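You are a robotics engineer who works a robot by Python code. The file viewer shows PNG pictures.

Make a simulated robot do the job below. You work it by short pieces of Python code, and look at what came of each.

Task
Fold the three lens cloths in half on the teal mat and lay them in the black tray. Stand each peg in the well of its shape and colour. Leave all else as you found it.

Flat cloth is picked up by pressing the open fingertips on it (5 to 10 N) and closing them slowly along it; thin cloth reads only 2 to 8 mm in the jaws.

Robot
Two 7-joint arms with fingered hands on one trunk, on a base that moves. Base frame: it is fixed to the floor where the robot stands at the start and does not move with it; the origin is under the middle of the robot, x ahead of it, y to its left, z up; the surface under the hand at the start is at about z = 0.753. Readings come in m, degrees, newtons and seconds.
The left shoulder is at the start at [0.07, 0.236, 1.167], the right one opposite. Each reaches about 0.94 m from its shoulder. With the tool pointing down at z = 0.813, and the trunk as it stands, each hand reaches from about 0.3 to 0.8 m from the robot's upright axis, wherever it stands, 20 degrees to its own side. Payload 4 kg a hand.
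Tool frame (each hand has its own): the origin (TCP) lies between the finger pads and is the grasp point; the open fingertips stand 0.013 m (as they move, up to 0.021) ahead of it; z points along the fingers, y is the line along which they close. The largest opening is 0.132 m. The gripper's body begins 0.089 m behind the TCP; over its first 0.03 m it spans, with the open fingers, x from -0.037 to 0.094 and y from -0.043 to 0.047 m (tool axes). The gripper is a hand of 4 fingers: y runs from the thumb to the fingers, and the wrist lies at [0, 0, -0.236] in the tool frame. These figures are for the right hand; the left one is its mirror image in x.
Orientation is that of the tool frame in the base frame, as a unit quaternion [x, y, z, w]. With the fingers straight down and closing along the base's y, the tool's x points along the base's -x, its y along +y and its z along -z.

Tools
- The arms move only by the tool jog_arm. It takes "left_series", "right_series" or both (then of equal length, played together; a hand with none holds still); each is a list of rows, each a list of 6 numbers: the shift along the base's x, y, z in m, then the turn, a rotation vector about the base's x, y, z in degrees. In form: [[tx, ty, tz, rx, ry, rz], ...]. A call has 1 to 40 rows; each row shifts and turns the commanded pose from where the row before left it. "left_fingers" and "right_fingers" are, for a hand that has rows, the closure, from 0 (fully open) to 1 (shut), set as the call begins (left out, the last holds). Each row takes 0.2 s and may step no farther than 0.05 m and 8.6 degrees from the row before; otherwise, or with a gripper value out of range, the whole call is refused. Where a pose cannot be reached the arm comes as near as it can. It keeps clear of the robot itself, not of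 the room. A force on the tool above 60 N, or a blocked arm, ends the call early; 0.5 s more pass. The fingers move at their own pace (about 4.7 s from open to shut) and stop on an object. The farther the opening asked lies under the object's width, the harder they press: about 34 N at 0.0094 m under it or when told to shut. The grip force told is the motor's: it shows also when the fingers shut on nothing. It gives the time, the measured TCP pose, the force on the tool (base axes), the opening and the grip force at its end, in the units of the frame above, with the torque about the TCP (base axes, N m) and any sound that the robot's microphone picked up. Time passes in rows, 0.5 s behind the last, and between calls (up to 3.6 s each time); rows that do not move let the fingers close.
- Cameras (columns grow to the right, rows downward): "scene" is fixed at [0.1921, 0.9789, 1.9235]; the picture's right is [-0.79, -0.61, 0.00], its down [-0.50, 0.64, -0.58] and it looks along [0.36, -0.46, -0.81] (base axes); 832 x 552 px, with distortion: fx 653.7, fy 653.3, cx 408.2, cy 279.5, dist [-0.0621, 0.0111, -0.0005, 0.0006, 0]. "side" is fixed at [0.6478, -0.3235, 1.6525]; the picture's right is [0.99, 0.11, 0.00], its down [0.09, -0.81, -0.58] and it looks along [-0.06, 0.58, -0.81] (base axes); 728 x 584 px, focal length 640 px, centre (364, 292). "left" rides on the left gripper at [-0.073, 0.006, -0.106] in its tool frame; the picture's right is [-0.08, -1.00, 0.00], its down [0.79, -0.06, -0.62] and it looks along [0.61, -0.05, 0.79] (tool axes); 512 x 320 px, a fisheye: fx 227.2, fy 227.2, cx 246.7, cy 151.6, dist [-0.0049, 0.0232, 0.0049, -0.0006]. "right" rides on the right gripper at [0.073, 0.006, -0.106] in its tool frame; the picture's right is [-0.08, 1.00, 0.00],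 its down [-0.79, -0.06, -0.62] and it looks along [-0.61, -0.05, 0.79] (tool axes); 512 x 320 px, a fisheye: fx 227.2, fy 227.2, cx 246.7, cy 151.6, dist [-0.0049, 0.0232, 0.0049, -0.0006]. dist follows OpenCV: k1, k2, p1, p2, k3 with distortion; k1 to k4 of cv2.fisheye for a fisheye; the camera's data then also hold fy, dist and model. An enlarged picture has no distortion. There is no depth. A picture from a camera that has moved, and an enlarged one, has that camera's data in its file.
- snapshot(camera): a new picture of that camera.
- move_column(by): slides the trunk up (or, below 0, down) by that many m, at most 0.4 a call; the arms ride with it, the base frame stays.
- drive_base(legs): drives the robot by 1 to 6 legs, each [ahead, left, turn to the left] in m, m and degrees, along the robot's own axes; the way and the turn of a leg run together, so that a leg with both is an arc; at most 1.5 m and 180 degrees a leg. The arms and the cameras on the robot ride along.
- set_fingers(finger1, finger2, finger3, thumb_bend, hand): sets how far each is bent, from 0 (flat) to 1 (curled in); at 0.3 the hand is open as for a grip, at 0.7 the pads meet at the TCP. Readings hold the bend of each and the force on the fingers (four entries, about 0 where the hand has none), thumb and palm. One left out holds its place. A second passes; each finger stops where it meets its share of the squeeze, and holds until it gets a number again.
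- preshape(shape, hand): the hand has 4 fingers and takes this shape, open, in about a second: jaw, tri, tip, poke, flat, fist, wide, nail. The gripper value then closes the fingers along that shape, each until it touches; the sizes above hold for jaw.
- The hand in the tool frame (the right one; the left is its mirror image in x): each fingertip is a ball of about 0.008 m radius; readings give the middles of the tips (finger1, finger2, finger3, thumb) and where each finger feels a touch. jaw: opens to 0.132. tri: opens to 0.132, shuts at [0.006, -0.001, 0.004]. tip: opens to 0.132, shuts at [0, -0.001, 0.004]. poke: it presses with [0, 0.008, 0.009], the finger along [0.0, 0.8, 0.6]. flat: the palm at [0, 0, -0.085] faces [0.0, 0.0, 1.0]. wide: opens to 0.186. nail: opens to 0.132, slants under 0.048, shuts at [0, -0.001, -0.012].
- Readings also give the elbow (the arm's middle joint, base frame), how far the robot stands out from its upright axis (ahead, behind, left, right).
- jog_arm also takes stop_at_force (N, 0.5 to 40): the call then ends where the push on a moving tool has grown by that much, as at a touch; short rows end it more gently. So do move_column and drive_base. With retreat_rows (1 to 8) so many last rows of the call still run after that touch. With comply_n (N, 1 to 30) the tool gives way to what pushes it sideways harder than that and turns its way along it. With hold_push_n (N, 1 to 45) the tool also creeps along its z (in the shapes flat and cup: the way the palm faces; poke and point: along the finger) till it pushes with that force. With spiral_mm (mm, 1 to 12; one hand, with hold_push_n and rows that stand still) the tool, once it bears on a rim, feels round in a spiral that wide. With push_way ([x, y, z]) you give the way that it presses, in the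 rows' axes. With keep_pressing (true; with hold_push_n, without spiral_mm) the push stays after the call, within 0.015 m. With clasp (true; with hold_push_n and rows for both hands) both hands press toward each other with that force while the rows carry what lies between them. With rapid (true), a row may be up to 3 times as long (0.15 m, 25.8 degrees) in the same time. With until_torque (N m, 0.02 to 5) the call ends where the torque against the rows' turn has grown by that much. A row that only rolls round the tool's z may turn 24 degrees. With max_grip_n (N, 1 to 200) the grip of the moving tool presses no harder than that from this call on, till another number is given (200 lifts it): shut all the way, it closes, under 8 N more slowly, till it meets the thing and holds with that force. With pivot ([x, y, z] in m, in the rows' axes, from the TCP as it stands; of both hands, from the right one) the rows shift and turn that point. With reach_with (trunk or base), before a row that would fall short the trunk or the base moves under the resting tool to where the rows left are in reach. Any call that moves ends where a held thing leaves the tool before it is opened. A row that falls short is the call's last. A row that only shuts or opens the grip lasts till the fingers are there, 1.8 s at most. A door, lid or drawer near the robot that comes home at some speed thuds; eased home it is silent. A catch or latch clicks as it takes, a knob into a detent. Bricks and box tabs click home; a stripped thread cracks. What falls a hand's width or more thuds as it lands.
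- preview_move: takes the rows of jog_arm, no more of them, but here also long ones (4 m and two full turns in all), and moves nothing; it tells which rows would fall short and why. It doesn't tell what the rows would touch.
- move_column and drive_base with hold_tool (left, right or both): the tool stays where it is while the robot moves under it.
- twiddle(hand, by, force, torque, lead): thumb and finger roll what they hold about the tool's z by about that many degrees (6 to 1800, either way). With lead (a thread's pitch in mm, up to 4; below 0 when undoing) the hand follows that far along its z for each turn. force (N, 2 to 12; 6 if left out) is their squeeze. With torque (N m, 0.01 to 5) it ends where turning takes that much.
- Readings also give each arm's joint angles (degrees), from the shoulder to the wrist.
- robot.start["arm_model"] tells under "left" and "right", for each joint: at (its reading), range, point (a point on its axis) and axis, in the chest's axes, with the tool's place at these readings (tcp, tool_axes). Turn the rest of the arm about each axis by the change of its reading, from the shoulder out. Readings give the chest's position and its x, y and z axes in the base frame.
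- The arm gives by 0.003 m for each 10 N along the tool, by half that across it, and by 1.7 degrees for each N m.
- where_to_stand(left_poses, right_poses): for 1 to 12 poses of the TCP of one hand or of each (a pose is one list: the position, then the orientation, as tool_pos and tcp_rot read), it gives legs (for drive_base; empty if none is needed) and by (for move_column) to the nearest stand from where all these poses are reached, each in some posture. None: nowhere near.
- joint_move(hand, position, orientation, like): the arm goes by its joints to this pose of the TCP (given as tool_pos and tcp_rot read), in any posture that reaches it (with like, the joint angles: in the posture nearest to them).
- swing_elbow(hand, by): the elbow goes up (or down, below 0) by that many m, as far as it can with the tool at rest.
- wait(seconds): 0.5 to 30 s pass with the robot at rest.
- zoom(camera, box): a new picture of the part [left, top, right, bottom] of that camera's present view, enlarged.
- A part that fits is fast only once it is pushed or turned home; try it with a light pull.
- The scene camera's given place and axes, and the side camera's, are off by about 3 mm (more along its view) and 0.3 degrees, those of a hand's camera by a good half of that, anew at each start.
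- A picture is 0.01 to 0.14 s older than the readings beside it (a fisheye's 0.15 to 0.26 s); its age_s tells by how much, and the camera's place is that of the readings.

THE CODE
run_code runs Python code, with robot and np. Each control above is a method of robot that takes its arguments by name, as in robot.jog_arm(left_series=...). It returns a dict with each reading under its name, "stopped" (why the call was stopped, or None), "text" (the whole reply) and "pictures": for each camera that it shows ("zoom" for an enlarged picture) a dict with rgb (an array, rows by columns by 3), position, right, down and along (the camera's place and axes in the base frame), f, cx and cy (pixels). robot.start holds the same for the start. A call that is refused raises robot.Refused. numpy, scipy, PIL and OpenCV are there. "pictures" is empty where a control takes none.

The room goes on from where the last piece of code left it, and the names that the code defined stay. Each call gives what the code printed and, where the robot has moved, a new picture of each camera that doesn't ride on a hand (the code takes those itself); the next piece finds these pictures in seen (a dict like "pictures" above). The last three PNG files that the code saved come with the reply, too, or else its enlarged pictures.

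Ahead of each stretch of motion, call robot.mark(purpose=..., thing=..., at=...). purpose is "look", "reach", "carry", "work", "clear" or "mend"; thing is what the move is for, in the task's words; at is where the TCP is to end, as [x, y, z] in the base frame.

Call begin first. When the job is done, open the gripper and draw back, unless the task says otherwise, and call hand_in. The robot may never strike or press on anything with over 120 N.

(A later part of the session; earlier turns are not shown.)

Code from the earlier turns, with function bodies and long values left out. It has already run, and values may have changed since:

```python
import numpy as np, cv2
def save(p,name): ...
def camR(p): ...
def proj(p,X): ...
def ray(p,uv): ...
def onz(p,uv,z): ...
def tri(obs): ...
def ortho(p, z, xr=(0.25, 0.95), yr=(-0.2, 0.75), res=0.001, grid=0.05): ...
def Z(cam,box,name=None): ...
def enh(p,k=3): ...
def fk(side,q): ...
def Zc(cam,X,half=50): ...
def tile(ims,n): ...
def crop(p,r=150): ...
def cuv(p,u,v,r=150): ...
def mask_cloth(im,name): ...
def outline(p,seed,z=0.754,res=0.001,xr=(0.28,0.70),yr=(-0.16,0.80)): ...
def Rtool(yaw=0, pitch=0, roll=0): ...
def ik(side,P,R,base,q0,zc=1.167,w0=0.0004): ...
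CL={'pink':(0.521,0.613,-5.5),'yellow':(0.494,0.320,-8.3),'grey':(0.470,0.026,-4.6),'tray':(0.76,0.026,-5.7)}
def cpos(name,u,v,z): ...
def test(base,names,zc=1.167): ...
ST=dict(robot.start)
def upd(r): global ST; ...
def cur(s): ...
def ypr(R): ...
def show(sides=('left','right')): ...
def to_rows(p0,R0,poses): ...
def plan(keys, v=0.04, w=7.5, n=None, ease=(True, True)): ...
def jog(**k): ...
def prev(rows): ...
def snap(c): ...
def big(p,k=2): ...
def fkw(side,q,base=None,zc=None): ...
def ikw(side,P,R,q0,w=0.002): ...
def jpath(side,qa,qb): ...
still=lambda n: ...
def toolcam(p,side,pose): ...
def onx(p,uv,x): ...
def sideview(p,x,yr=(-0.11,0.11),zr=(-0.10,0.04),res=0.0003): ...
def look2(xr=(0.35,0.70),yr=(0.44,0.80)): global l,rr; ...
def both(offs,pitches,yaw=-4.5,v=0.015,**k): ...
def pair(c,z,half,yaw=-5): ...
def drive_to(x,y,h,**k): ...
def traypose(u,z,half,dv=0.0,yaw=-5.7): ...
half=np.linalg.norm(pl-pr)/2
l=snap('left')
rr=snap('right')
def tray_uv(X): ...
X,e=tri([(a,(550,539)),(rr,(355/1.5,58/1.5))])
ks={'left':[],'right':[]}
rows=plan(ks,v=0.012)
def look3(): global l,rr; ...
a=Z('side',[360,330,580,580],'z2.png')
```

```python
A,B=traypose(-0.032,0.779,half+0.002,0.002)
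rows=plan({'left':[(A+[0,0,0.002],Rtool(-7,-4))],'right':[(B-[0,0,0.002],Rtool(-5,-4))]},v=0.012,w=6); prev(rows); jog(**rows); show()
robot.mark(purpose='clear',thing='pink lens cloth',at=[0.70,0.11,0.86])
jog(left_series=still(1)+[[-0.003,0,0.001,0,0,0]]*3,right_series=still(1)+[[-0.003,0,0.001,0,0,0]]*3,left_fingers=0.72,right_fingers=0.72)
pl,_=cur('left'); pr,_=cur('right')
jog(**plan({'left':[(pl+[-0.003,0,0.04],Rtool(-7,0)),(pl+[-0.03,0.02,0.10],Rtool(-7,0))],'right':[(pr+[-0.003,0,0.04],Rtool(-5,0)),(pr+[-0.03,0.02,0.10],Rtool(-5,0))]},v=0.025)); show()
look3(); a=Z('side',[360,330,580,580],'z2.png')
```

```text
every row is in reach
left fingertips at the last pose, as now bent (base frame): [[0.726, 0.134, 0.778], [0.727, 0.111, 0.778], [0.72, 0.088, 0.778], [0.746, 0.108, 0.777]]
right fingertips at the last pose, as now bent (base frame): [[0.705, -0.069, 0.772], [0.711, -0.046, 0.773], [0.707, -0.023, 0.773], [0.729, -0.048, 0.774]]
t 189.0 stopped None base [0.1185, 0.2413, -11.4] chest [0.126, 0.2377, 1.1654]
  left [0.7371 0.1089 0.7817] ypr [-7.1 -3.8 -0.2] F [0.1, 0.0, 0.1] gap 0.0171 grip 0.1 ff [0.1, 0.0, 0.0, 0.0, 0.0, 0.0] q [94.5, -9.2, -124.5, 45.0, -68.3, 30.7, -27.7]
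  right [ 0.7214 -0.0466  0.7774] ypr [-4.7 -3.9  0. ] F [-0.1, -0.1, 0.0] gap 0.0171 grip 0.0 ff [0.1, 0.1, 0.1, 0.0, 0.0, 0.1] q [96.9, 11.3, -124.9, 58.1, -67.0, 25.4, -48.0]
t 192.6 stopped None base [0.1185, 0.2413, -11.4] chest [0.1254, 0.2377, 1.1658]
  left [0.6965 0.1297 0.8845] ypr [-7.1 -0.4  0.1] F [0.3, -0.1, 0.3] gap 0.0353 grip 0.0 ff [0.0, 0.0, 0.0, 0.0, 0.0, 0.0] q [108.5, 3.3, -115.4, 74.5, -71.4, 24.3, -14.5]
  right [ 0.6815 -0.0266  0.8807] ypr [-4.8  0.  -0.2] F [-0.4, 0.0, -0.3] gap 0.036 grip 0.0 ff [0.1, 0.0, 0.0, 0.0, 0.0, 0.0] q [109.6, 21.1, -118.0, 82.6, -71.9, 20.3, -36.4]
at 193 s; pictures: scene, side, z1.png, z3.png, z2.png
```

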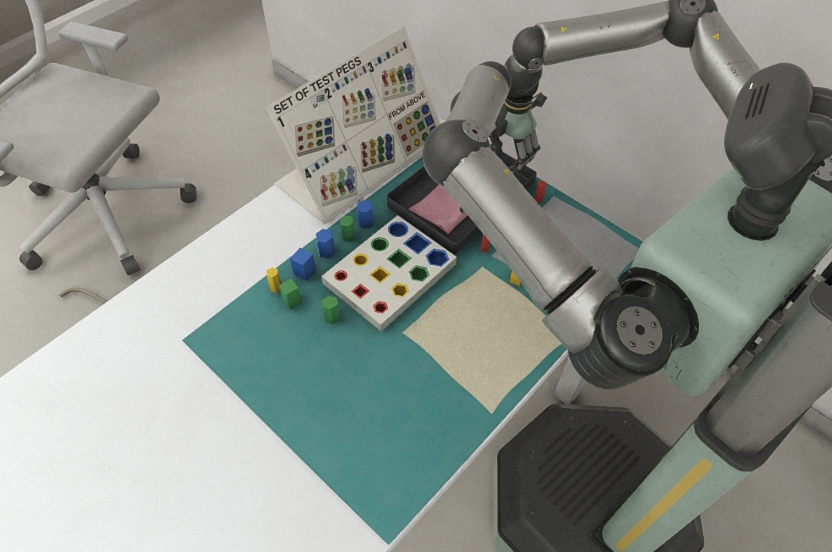

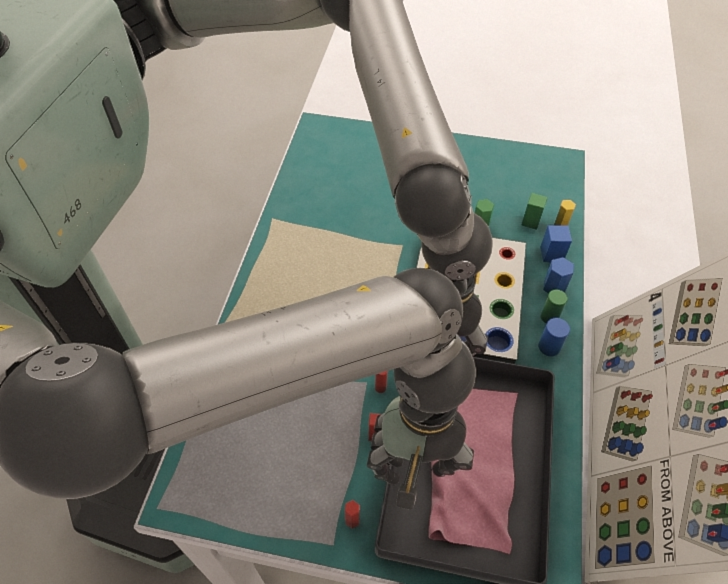

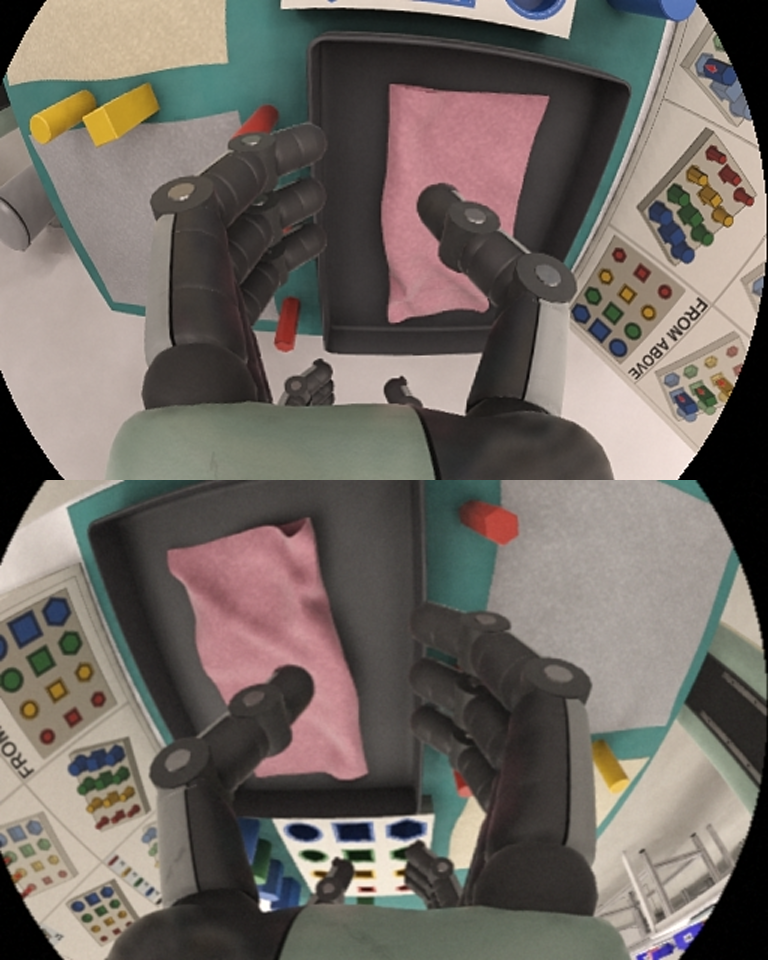

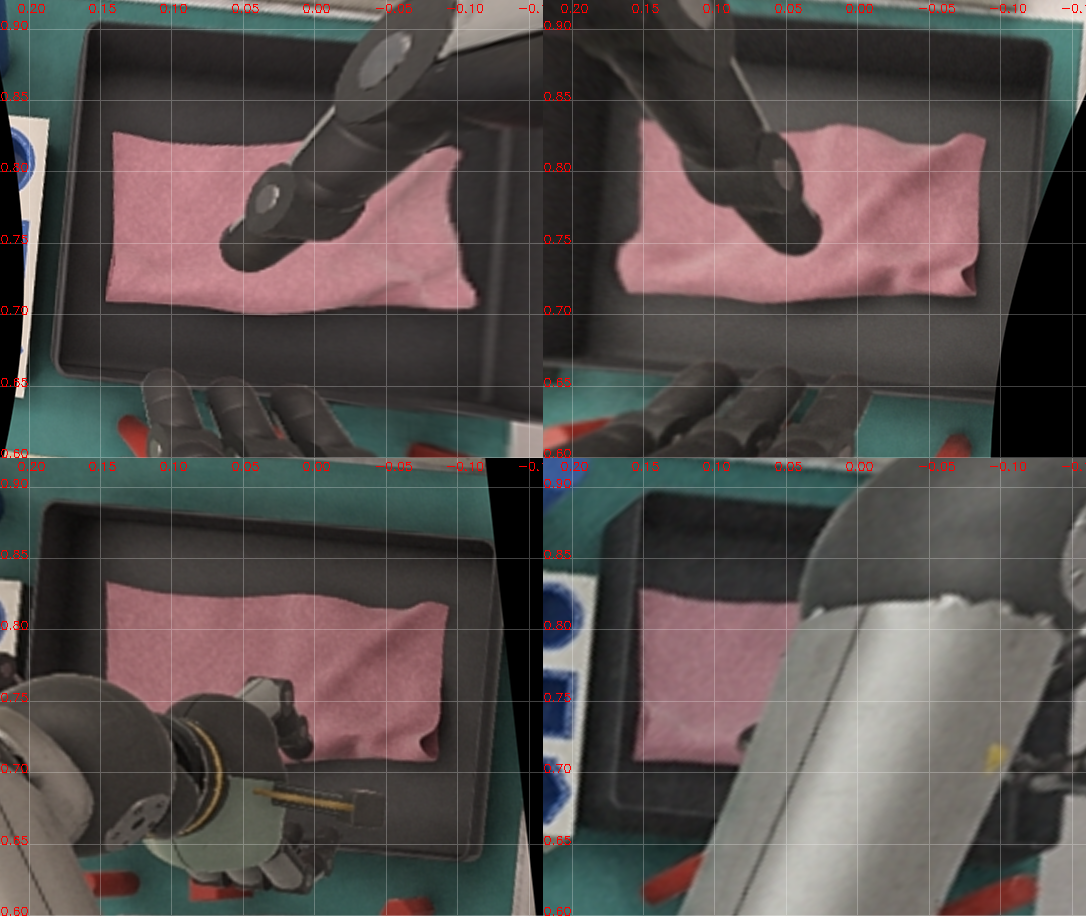

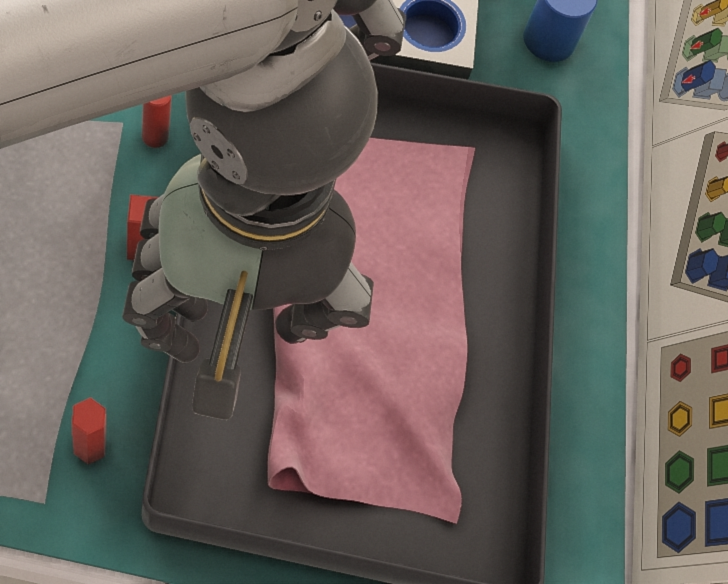

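```python
def test2(base,name,zc=1.167):
    print('BASE',base,zc,name)
    ps=[(-0.09,0.77,0),(0.0,0.86,-10),(0.085,0.79,-25),(0.04,0.77,0)] if name!='tray' else [(0.06,0.885,20),(-0.035,0.785,0)]
    for side,v in (('left',0.088),('right',-0.088)):
        q=np.array([100,20,-110,100,-60,0,0.]); out=[]
        for u,z,pi in ps:
            q,e,m,el=ik(side,cpos(name,u,v,z),Rtool(CL[name][2],pi),base,q,zc); out.append('e%.3f m%.0f q%s'%(e,m,np.round(q).astype(int)))
        print('  ',side,' | '.join(out))
for b in ((0.1185,0.2413,-11.4),):
    for zc in (1.167,1.26):
        for n in ('yellow','grey','tray'): test2(b,n,zc)
test2((0.03,0.28,-8),'yellow'); test2((0.02,0.08,-8),'grey')
rows=plan({'left':[(cpos('yellow',-0.09,0.09,0.77),Rtool(-8))],'right':[(cpos('yellow',-0.09,-0.088,0.77),Rtool(-8))]}); prev(rows)
```

```text
BASE (0.1185, 0.2413, -11.4) 1.167 yellow
   left e0.005 m0 q[ 77  58 -99 144 -84 -15  -2] | e0.000 m11 q[ 118   50 -125  133  -71   15  -10] | e0.000 m15 q[ 105   33 -132   96  -69   32  -31] | e0.000 m16 q[  99   51 -120  127  -68   -8  -15]
   right e0.000 m14 q[ 100   -9 -114  120  -63   -4   33] | e0.000 m21 q[ 112   -2 -113  107  -59   25   15] | e0.000 m11 q[ 100  -12 -127   68  -63   47  -13] | e0.000 m19 q[  99   -4 -116  101  -63    4   10]
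BASE (0.1185, 0.2413, -11.4) 1.167 grey
   left e0.000 m15 q[ 100   -8 -114  118  -63   -3   39] | e0.000 m25 q[ 111    2 -113  106  -59   24   21] | e0.000 m18 q[  99   -5 -125   70  -62   45   -7] | e0.000 m22 q[  99    0 -116  101  -62    5   17]
   right e0.000 m3 q[  99   54 -122  141  -70  -16  -14] | e0.000 m15 q[ 118   42 -126  122  -69   18  -22] | e0.000 m12 q[ 105   20 -135   82  -69   39  -42] | e0.000 m17 q[ 100   44 -120  117  -67   -4  -26]
BASE (0.1185, 0.2413, -11.4) 1.167 tray
   left e0.000 m17 q[ 101   -3 -114   52  -67    7  -26] | e0.000 m17 q[  95   -6 -122   52  -66   24  -23]
   right e0.000 m20 q[ 101   20 -111   64  -64    4  -49] | e0.000 m18 q[  97   16 -121   63  -66   19  -47]
BASE (0.1185, 0.2413, -11.4) 1.26 yellow
   left e0.000 m9 q[  70   56 -114  135  -67  -36  -13] | e0.000 m15 q[ 100   50 -122  126  -69    1  -14] | e0.000 m17 q[  90   31 -127   85  -67   24  -35] | e0.000 m19 q[  79   51 -112  116  -65  -19  -24]
   right e0.000 m15 q[  82   -8 -118  109  -67  -16   23] | e0.000 m20 q[  98   -3 -116  100  -62   13   10] | e0.000 m7 q[  86  -16 -130   54  -64   42  -20] | e0.000 m19 q[  83   -3 -116   91  -65   -7    1]
BASE (0.1185, 0.2413, -11.4) 1.26 grey
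   left e0.000 m16 q[  82   -7 -118  107  -66  -15   29] | e0.000 m23 q[  98    1 -116  100  -61   13   16] | e0.000 m14 q[  86   -9 -126   57  -64   39  -15] | e0.000 m20 q[  83    0 -116   90  -64   -6    7]
   right e0.000 m15 q[  75   54 -113  129  -66  -29  -27] | e0.000 m17 q[ 102   42 -124  116  -67    6  -26] | e0.000 m15 q[  91   18 -132   71  -69   32  -46] | e0.000 m20 q[  82   43 -113  107  -64  -14  -35]
BASE (0.1185, 0.2413, -11.4) 1.26 tray
   left e0.000 m17 q[  86   -3 -102   43  -67  -10  -38] | e0.000 m12 q[  82  -11 -122   35  -65   19  -32]
   right e0.000 m23 q[  87   20 -101   58  -61   -7  -57] | e0.000 m18 q[  83   13 -114   50  -66   11  -55]
BASE (0.03, 0.28, -8) 1.167 yellow
   left e0.000 m13 q[ 100   43 -121  131  -66  -10   -6] | e0.000 m17 q[ 116   33 -126  110  -67   23  -19] | e0.000 m7 q[ 101   10 -140   63  -68   50  -43] | e0.000 m19 q[  99   36 -119  105  -65    2  -23]
   right e0.000 m22 q[ 101    3 -117  114  -62    0   18] | e0.000 m23 q[ 112    3 -119   95  -61   30    1] | e0.000 m0 q[  98  -17 -147   47  -55   67  -20] | e0.000 m21 q[  98    3 -118   89  -63    9   -4]
BASE (0.02, 0.08, -8) 1.167 grey
   left e0.000 m17 q[ 101   22 -120  127  -63   -7   14] | e0.000 m21 q[ 114   21 -121  107  -63   25   -3] | e0.000 m10 q[ 100    3 -137   62  -65   52  -30] | e0.000 m21 q[ 100   22 -119  102  -63    4   -7]
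   right e0.000 m20 q[ 101   20 -120  124  -63   -5    6] | e0.000 m21 q[ 114   16 -122  103  -63   27   -9] | e0.000 m3 q[ 100   -7 -144   55  -63   59  -35] | e0.000 m21 q[  99   17 -119   98  -63    6  -13]
left hand would fall short: row 11, 12, 13 (row 11: joint 4 at its end (1 is at the shoulder); short by 0.026 m and 0.0 degrees; the last pose is in reach with the trunk moved by 0.05 m; with reach_with the robot looks for a place from which the rows are in reach)
left fingertips at the last pose, as now bent (base frame): [[0.396, 0.448, 0.765], [0.393, 0.425, 0.765], [0.389, 0.403, 0.765], [0.446, 0.418, 0.766]]
right fingertips at the last pose, as now bent (base frame): [[0.363, 0.226, 0.764], [0.367, 0.249, 0.765], [0.37, 0.272, 0.765], [0.42, 0.241, 0.766]]
at 193 s; pictures: scene, side
```

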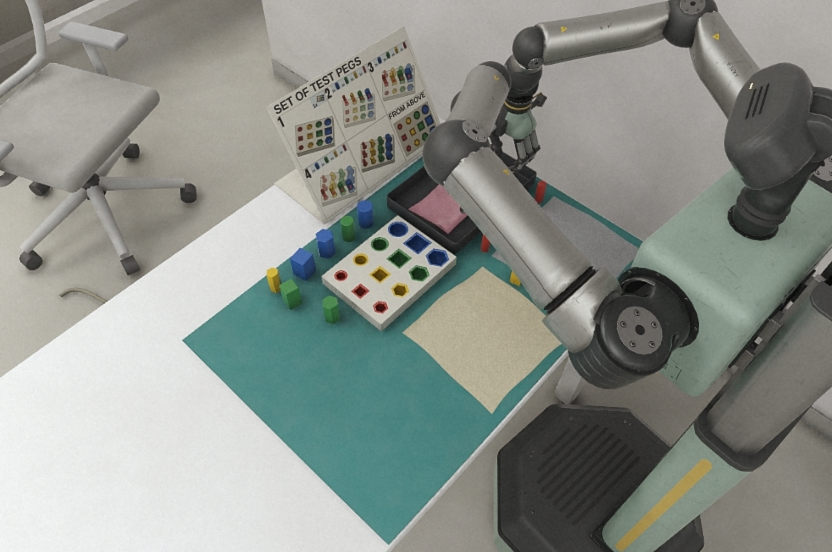

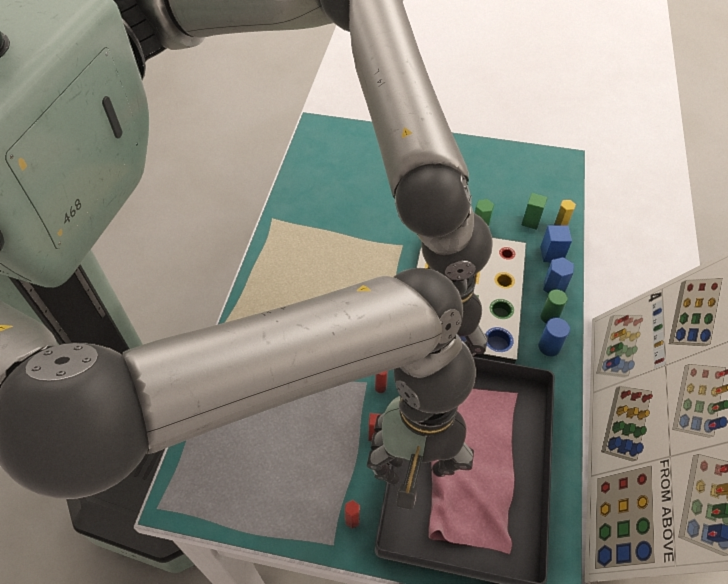

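```python
robot.mark(purpose='reach',thing='yellow lens cloth: its near corners',at=[0.421,0.431,0.772])
upd(robot.move_column(by=0.085))
Ryl,Ryr=Rtool(-4,0),Rtool(-11,0)
rows=plan({'left':[([0.50,0.37,0.90],Rtool(-6,0)),([0.421,0.431,0.815],Ryl)],'right':[([0.47,0.19,0.90],Rtool(-9,0)),([0.392,0.247,0.812],Ryr)]},v=0.04); prev(rows)
jog(**rows,left_fingers=0.52,right_fingers=0.52); show()
def lookc(xr,yr):
    global l,rr
    l=snap('left'); rr=snap('right'); save(tile([big(l,1.5),big(rr,1.5)],1),'z1.png')
    save(tile([ortho(p,z,xr,yr,0.0007) for p,z in ((l,0.757),(rr,0.753),(snap('side'),0.754),(snap('scene'),0.754))],2),'z3.png')
lookc((0.31,0.66),(0.13,0.49))
```

```text
left hand would fall short: row 12 (row 12: joint 4, 5 at its end (1 is at the shoulder); short by 0.029 m and 1.0 degrees; the last pose is in reach with the trunk moved by 0.05 m; with reach_with the robot looks for a place from which the rows are in reach)
left fingertips at the last pose, as now bent (base frame): [[0.397, 0.456, 0.811], [0.395, 0.433, 0.811], [0.394, 0.41, 0.811], [0.449, 0.429, 0.812]]
right fingertips at the last pose, as now bent (base frame): [[0.36, 0.229, 0.807], [0.366, 0.252, 0.808], [0.37, 0.274, 0.808], [0.419, 0.241, 0.809]]
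t 198.3 stopped None base [0.1185, 0.2413, -11.4] chest [0.1248, 0.2405, 1.2502]
  left [0.4614 0.4042 0.8635] ypr [-5.1 -0.   0.2] F [0.2, -0.2, 0.1] gap 0.063 grip 0.1 ff [0.1, 0.0, 0.0, 0.0, 0.0, 0.0] q [82.4, 55.7, -100.4, 144.3, -83.9, -16.3, 4.5]
  right [0.4127 0.2334 0.8434] ypr [-10.7  -0.1   0.2] F [-0.5, 0.1, 0.1] gap 0.0623 grip 0.0 ff [0.0, 0.1, 0.0, 0.0, 0.0, 0.1] q [95.6, -5.5, -112.8, 119.2, -66.6, -6.3, 31.3]
at 198 s; pictures: scene, side, z1.png, z3.png
```

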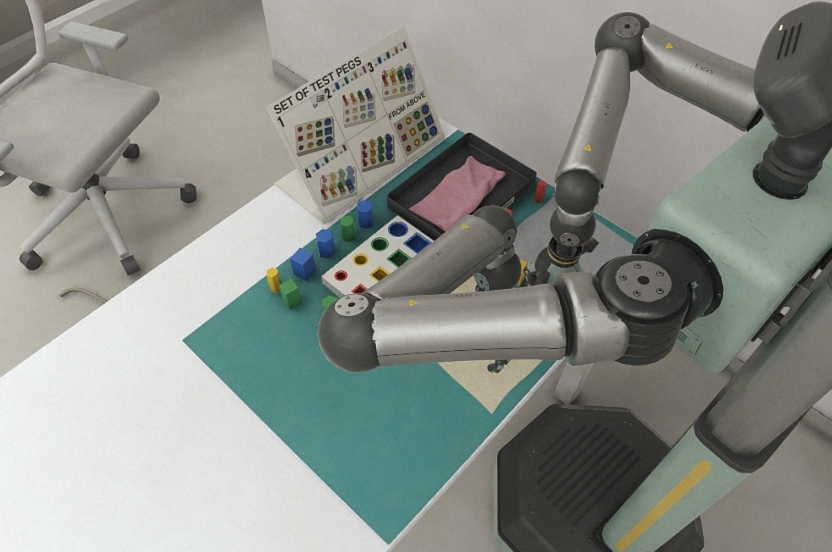

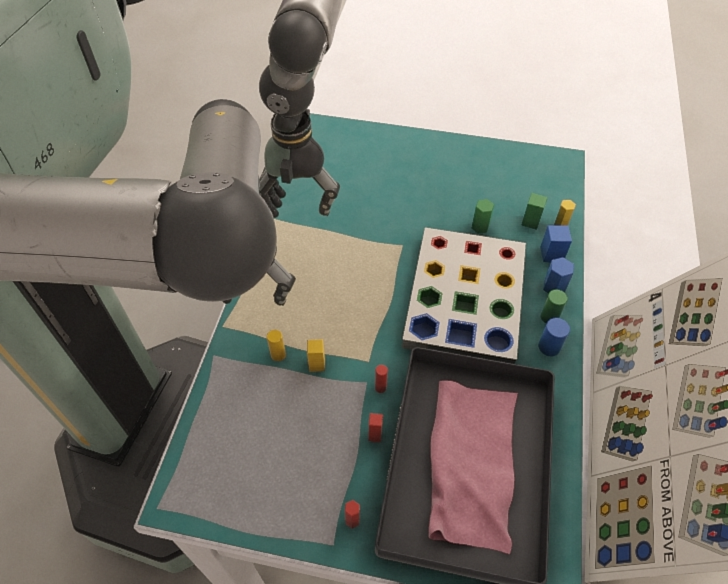

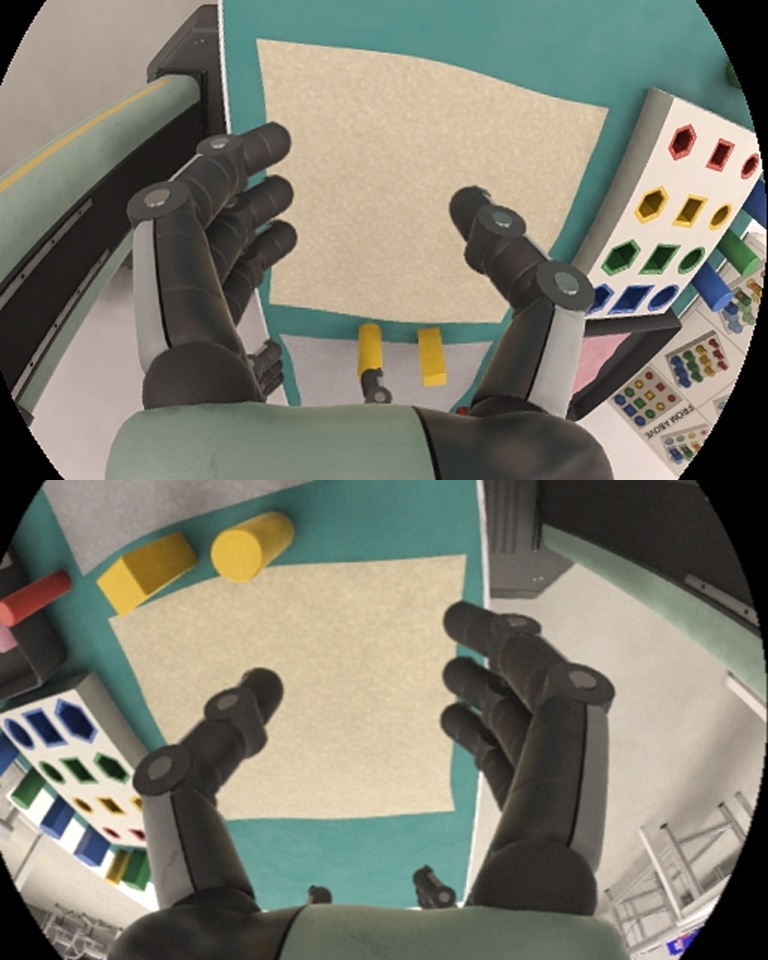

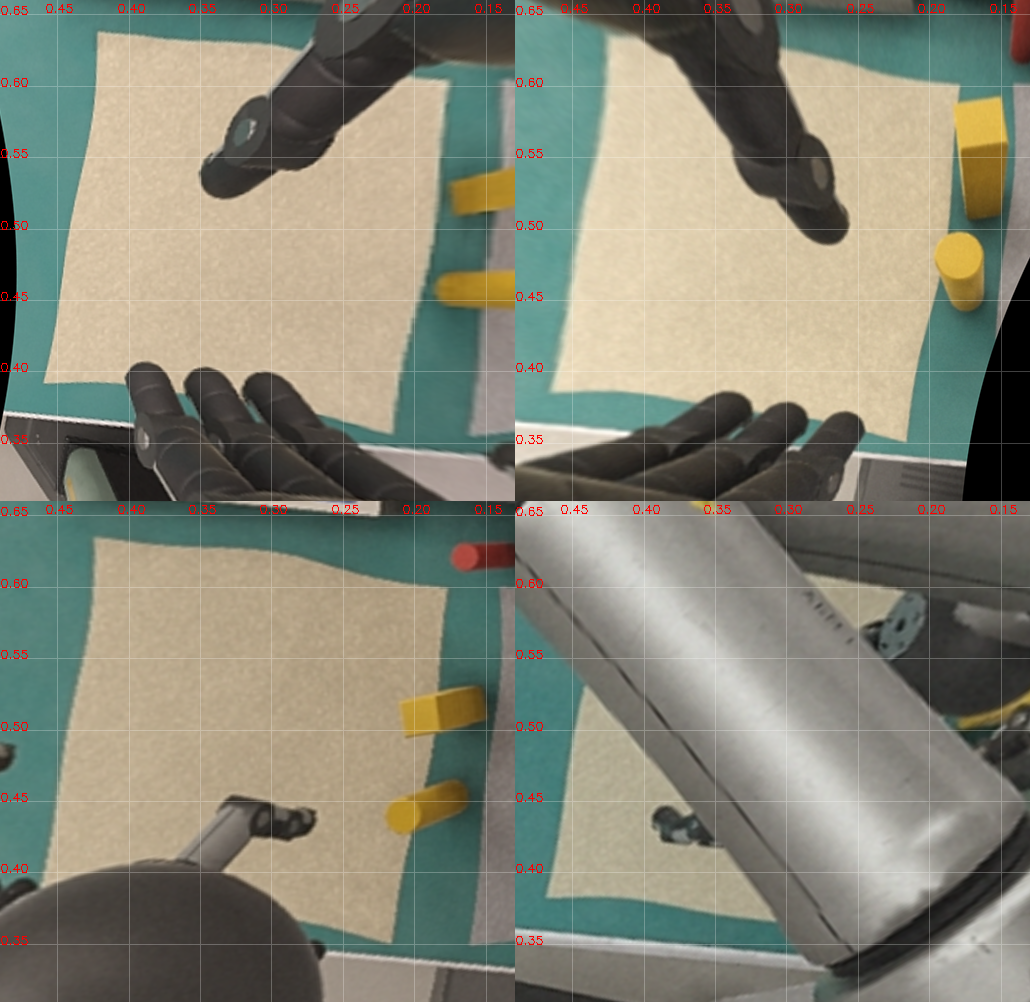

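```python
def go(rows,**k):
    t=robot.preview_move(**rows)['text']
    if not t.startswith('every row is in reach'):
        print('NOT MOVED:',t); raise RuntimeError('out of reach')
    r=jog(**rows,**k)
    if r.get('stopped'): print('STOPPED:',r['stopped'])
    return r
for h in ('left','right'): upd(robot.set_fingers(finger1=0.49,finger2=0.49,finger3=0.49,thumb_bend=0.70,hand=h))
Ryl,Ryr=Rtool(-3,0),Rtool(-11,0)
rows=plan({'left':[([0.45,0.422,0.815],Ryl),([0.430,0.431,0.786],Ryl),([0.426,0.432,0.775],Ryl)],'right':[([0.402,0.241,0.805],Ryr),([0.395,0.246,0.781],Ryr),([0.394,0.247,0.770],Ryr)]},v=0.018)
go(rows)
r=jog(left_series=still(4),right_series=still(4),hold_push_n=2.5); show(); print(ST['left_moment'],ST['right_moment'])
c4=Z('left',[150,40,350,200]); b=Z('right',[170,50,350,200]); save(tile([c4['rgb'],b['rgb']],2),'z1.png')
```

```text
t 204.7 stopped None base [0.1185, 0.2413, -11.4] chest [0.1246, 0.2408, 1.2499]
  left [0.4261 0.431  0.7728] ypr [-2.8 -0.2 -0. ] F [0.1, 0.0, 0.2] gap 0.0416 grip 0.1 ff [0.1, 0.0, 0.0, 0.0, 0.1, 0.0] q [75.5, 58.3, -117.3, 137.9, -66.9, -33.9, -7.0]
  right [0.3943 0.2471 0.768 ] ypr [-10.7   0.   -0.2] F [-0.1, -0.7, 3.1] gap 0.0416 grip 0.9 ff [0.0, 0.1, 1.8, 0.1, 0.0, 0.0] q [86.5, -10.7, -120.8, 111.7, -62.9, -14.1, 29.1]
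[0.02, 0.03, 0.0] [0.04, -0.01, 0.02]
at 205 s; pictures: scene, side, z1.png
```

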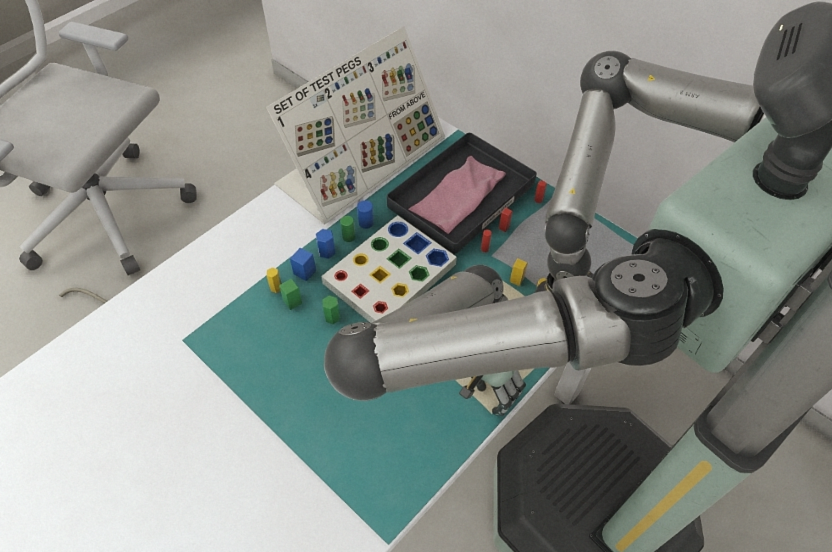

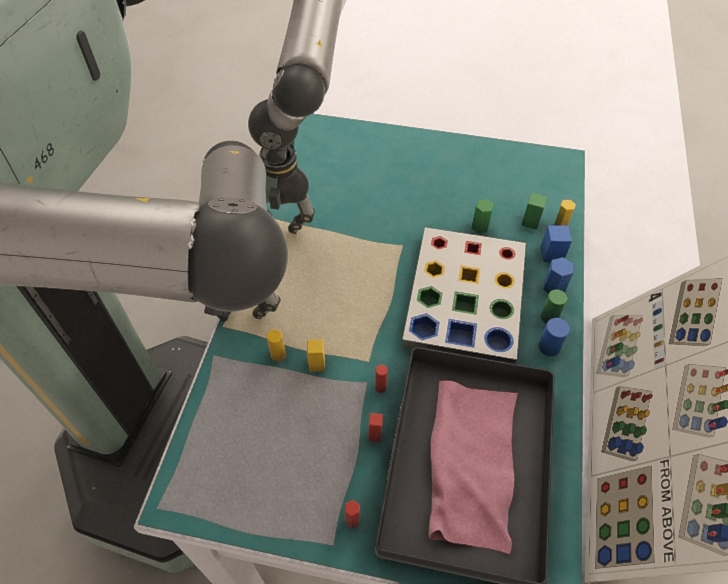

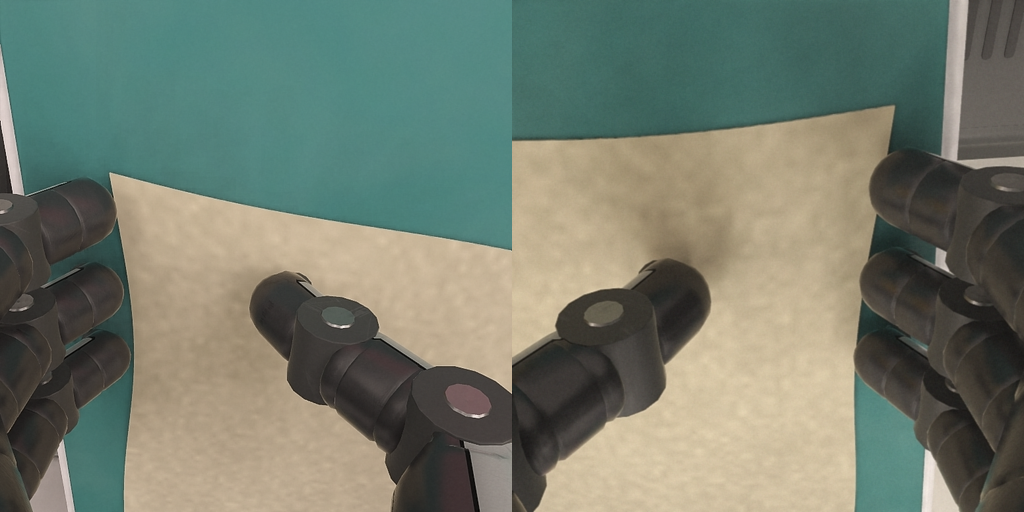

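```python
r=jog(left_series=still(4),right_series=[[0,0,0.0003,0.25,0,0]]+still(3),hold_push_n=2); show(); print(ST['left_moment'],ST['right_moment'])
robot.mark(purpose='work',thing='yellow lens cloth: pinch its near corners',at=[0.426,0.431,0.772])
for h in ('left','right'):
    upd(robot.set_fingers(finger1=0.67,finger2=0.72,finger3=0.67,thumb_bend=0.715,hand=h)); print(ST[h+'_bend'],ST[h+'_fingertips'])
show()
c4=Z('left',[150,40,350,200]); b=Z('right',[170,50,350,200]); save(tile([c4['rgb'],b['rgb']],2),'z1.png')
```

```text
t 206.0 stopped None base [0.1185, 0.2413, -11.4] chest [0.1245, 0.2409, 1.2499]
  left [0.4264 0.431  0.7709] ypr [-2.9 -0.2 -0. ] F [0.0, -0.4, 0.6] gap 0.0416 grip 0.1 ff [0.0, 0.0, 0.1, 0.0, 0.0, 0.0] q [75.3, 58.2, -117.4, 137.6, -66.6, -34.1, -7.3]
  right [0.3938 0.2474 0.768 ] ypr [-10.7   0.   -0.2] F [-0.7, 0.2, 1.8] gap 0.0423 grip 0.8 ff [0.0, 0.4, 1.2, 0.1, 0.0, 0.0] q [86.5, -10.7, -120.8, 111.8, -63.0, -14.1, 29.2]
[0.04, 0.02, 0.0] [0.0, -0.01, 0.03]
[0.67, 0.71, 0.7, 0.71] [[-0.0233, 0.0136, 0.0059], [-0.0005, 0.0073, 0.0035], [0.0228, 0.0092, 0.004], [0.0002, -0.0082, 0.0033]]
[0.66, 0.59, 0.54, 0.71] [[0.0229, 0.0141, 0.0055], [0.0006, 0.0265, 0.0049], [-0.0231, 0.0311, 0.0083], [0.0007, -0.0078, 0.0035]]
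t 208.4 stopped None base [0.1184, 0.2413, -11.4] chest [0.1231, 0.2407, 1.2502]
  left [0.426  0.431  0.7707] ypr [-2.8 -0.2 -0. ] F [0.1, -0.1, 0.4] gap 0.0164 grip 0.0 ff [0.0, 0.1, 0.0, 0.1, 0.0, 0.0] q [75.2, 58.3, -117.4, 137.5, -66.5, -34.0, -7.5]
  right [0.3909 0.2478 0.771 ] ypr [-10.5  -0.8   0.5] F [-5.3, -0.5, 11.1] gap 0.0168 grip 5.5 ff [0.0, 0.1, 11.0, 0.0, 0.0, 0.0] q [86.6, -9.8, -120.5, 112.4, -62.3, -13.7, 28.5]
at 208 s; pictures: scene, side, z1.png
```

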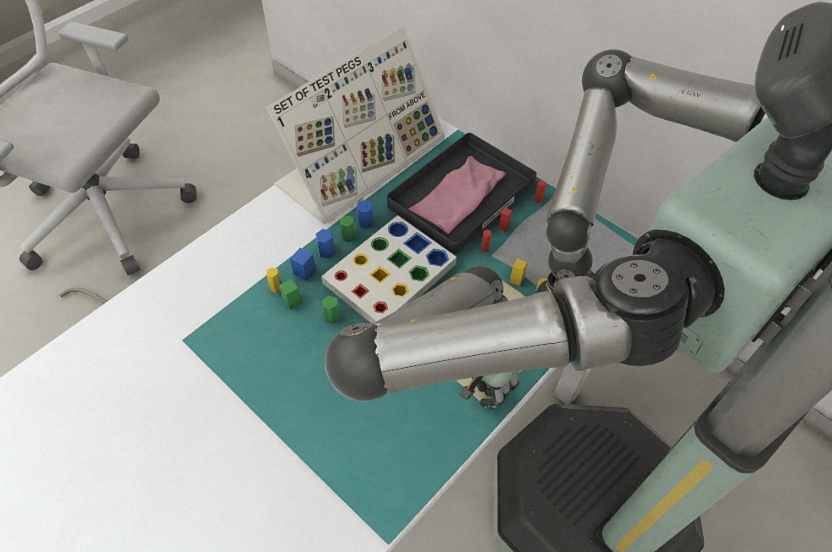

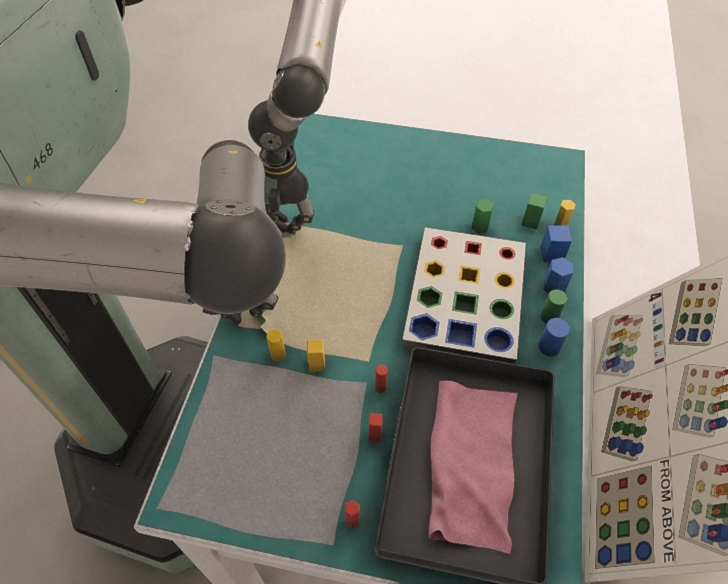

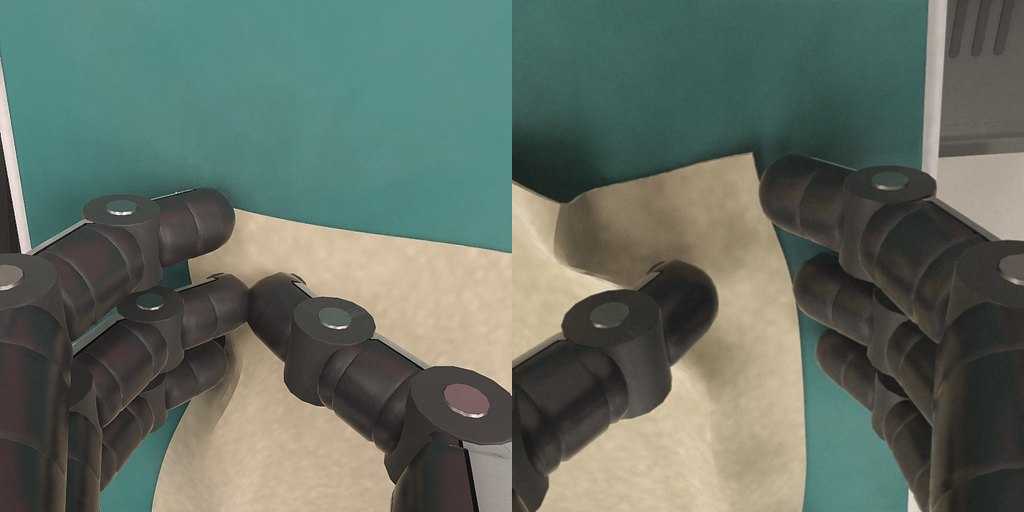

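```python
lookc((0.31,0.66),(0.13,0.49)); a=Z('side',[215,200,375,370],'z2.png')
```

```text
at 208 s; pictures: z1.png, z3.png, z2.png
```

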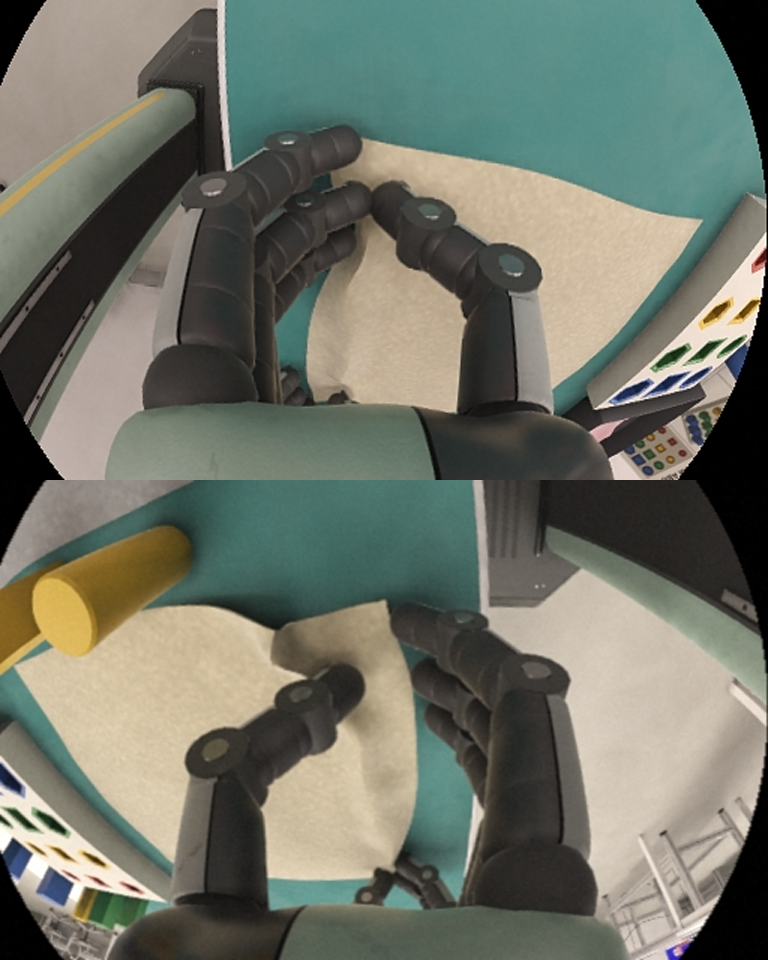

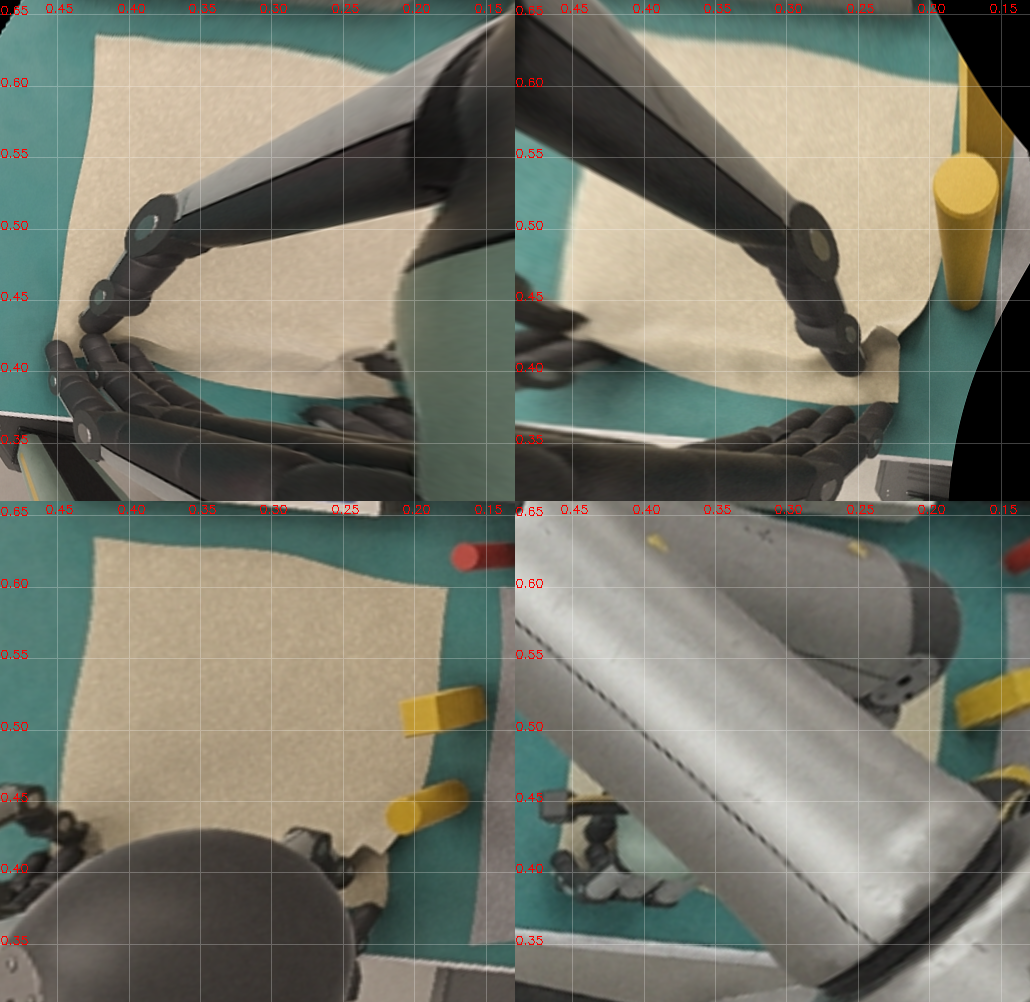

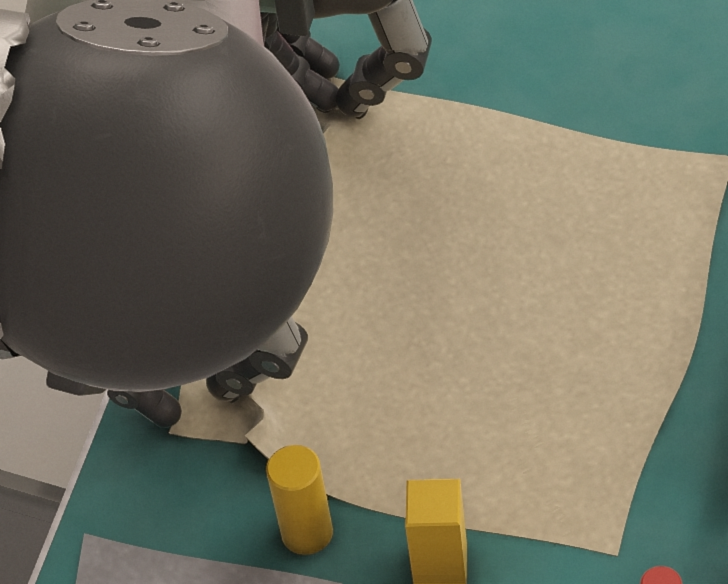

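```python
show(['left','right'])
lookc((0.33,0.68),(0.13,0.52))
```

```text
t 208.4 stopped None base [0.1184, 0.2413, -11.4] chest [0.1231, 0.2407, 1.2502]
  left [0.426  0.431  0.7707] ypr [-2.8 -0.2 -0. ] F [0.1, -0.1, 0.4] gap 0.0164 grip 0.0 ff [0.0, 0.1, 0.0, 0.1, 0.0, 0.0] q [75.2, 58.3, -117.4, 137.5, -66.5, -34.0, -7.5]
  right [0.3909 0.2478 0.771 ] ypr [-10.5  -0.8   0.5] F [-5.3, -0.5, 11.1] gap 0.0168 grip 5.5 ff [0.0, 0.1, 11.0, 0.0, 0.0, 0.0] q [86.6, -9.8, -120.5, 112.4, -62.3, -13.7, 28.5]
at 208 s; pictures: z1.png, z3.png
```

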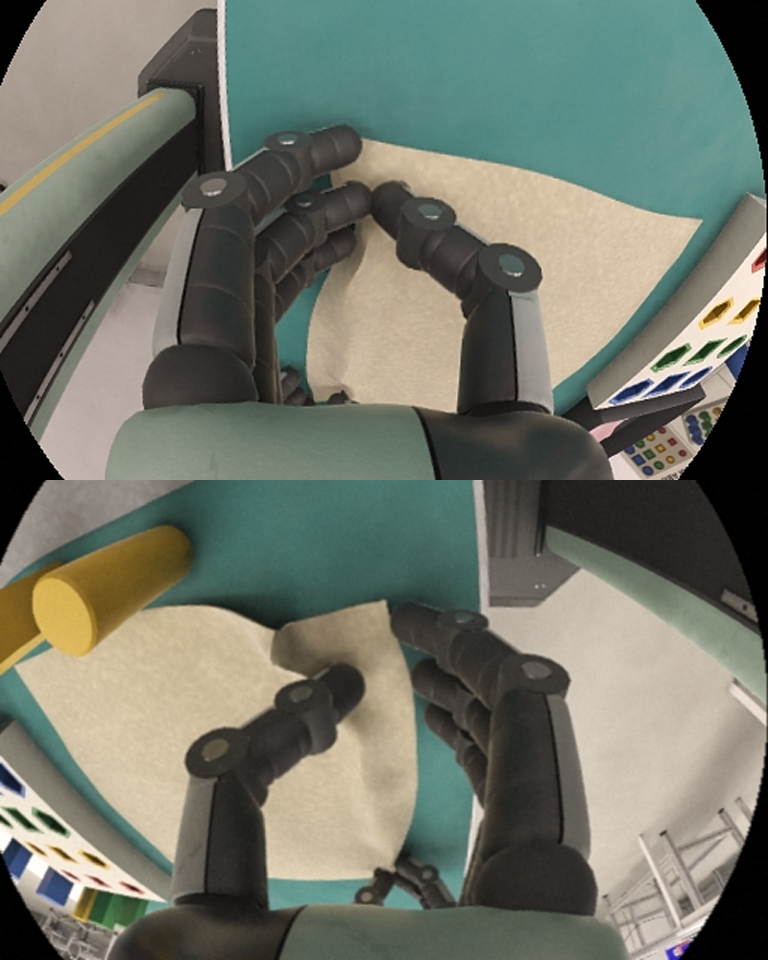

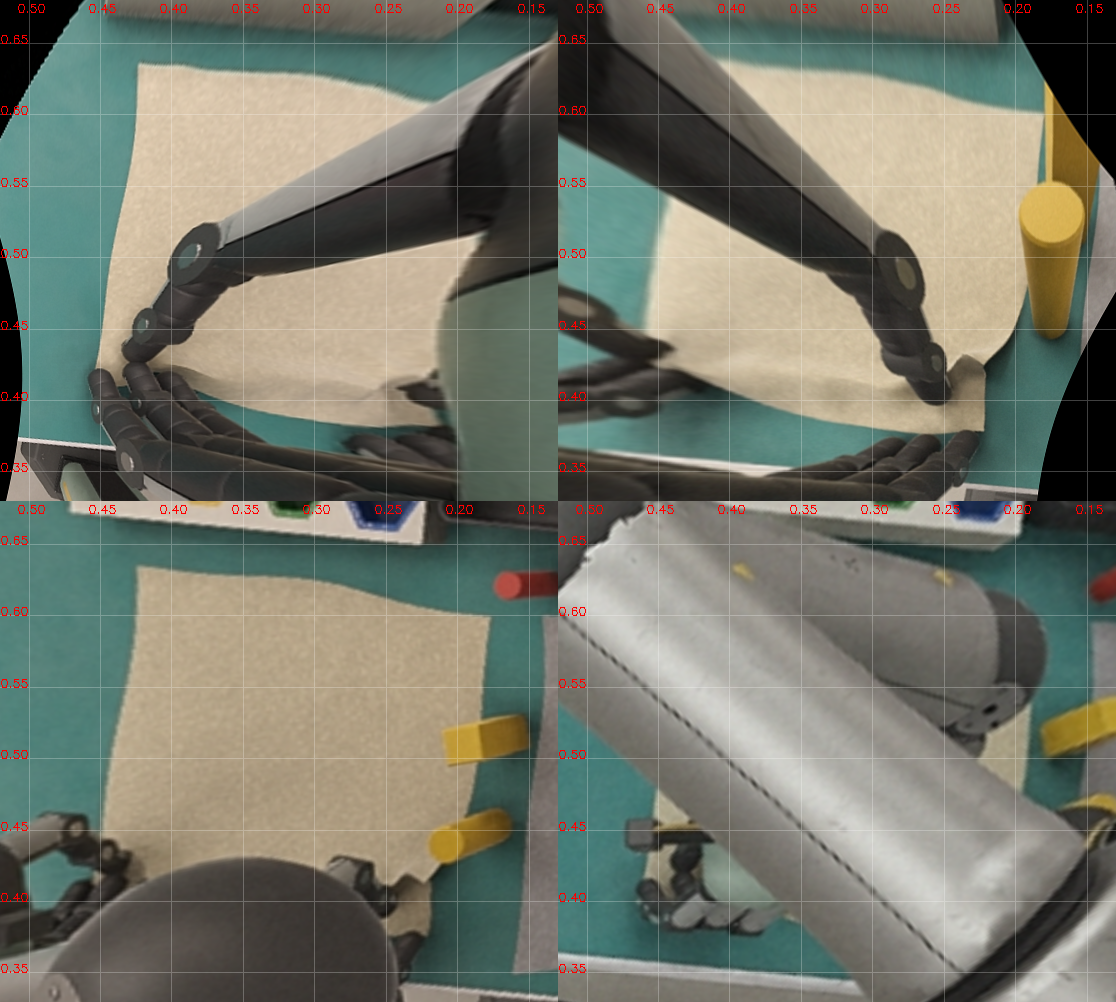

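```python
zl=Z('left',[180,60,330,200]); zr=Z('right',[150,50,330,200])
zs=Z('side',[int(v) for v in (*(proj(snap('side'),[0.40,0.34,0.755])[0]-[70,90]),*(proj(snap('side'),[0.40,0.34,0.755])[0]+[70,90]))])
save(zl,'z1.png'); save(zr,'z2.png'); save(zs,'z3.png')
for s in ('left','right'):
    print({k:v for k,v in ST.items() if k.startswith(s+'_') and ('tip' in k or 'bend' in k or 'torque' in k or 'touch' in k)})
```

```text
{'left_bend': [0.67, 0.71, 0.67, 0.71], 'left_fingertips': [[-0.0233, 0.0136, 0.0059], [-0.0005, 0.0073, 0.0035], [0.0231, 0.0133, 0.0046], [0.0002, -0.0082, 0.0033]], 'left_touch': [None, [0.0048, 0.0188, 0.0151], [0.0272, 0.0291, 0.0143], None]}
{'right_bend': [0.66, 0.59, 0.54, 0.71], 'right_fingertips': [[0.0229, 0.0141, 0.0055], [0.0006, 0.0265, 0.0049], [-0.0231, 0.0311, 0.0083], [0.0007, -0.0078, 0.0035]], 'right_touch': [None, None, [-0.0214, 0.0341, 0.0189], None]}
at 208 s; pictures: z1.png, z2.png, z3.png
```

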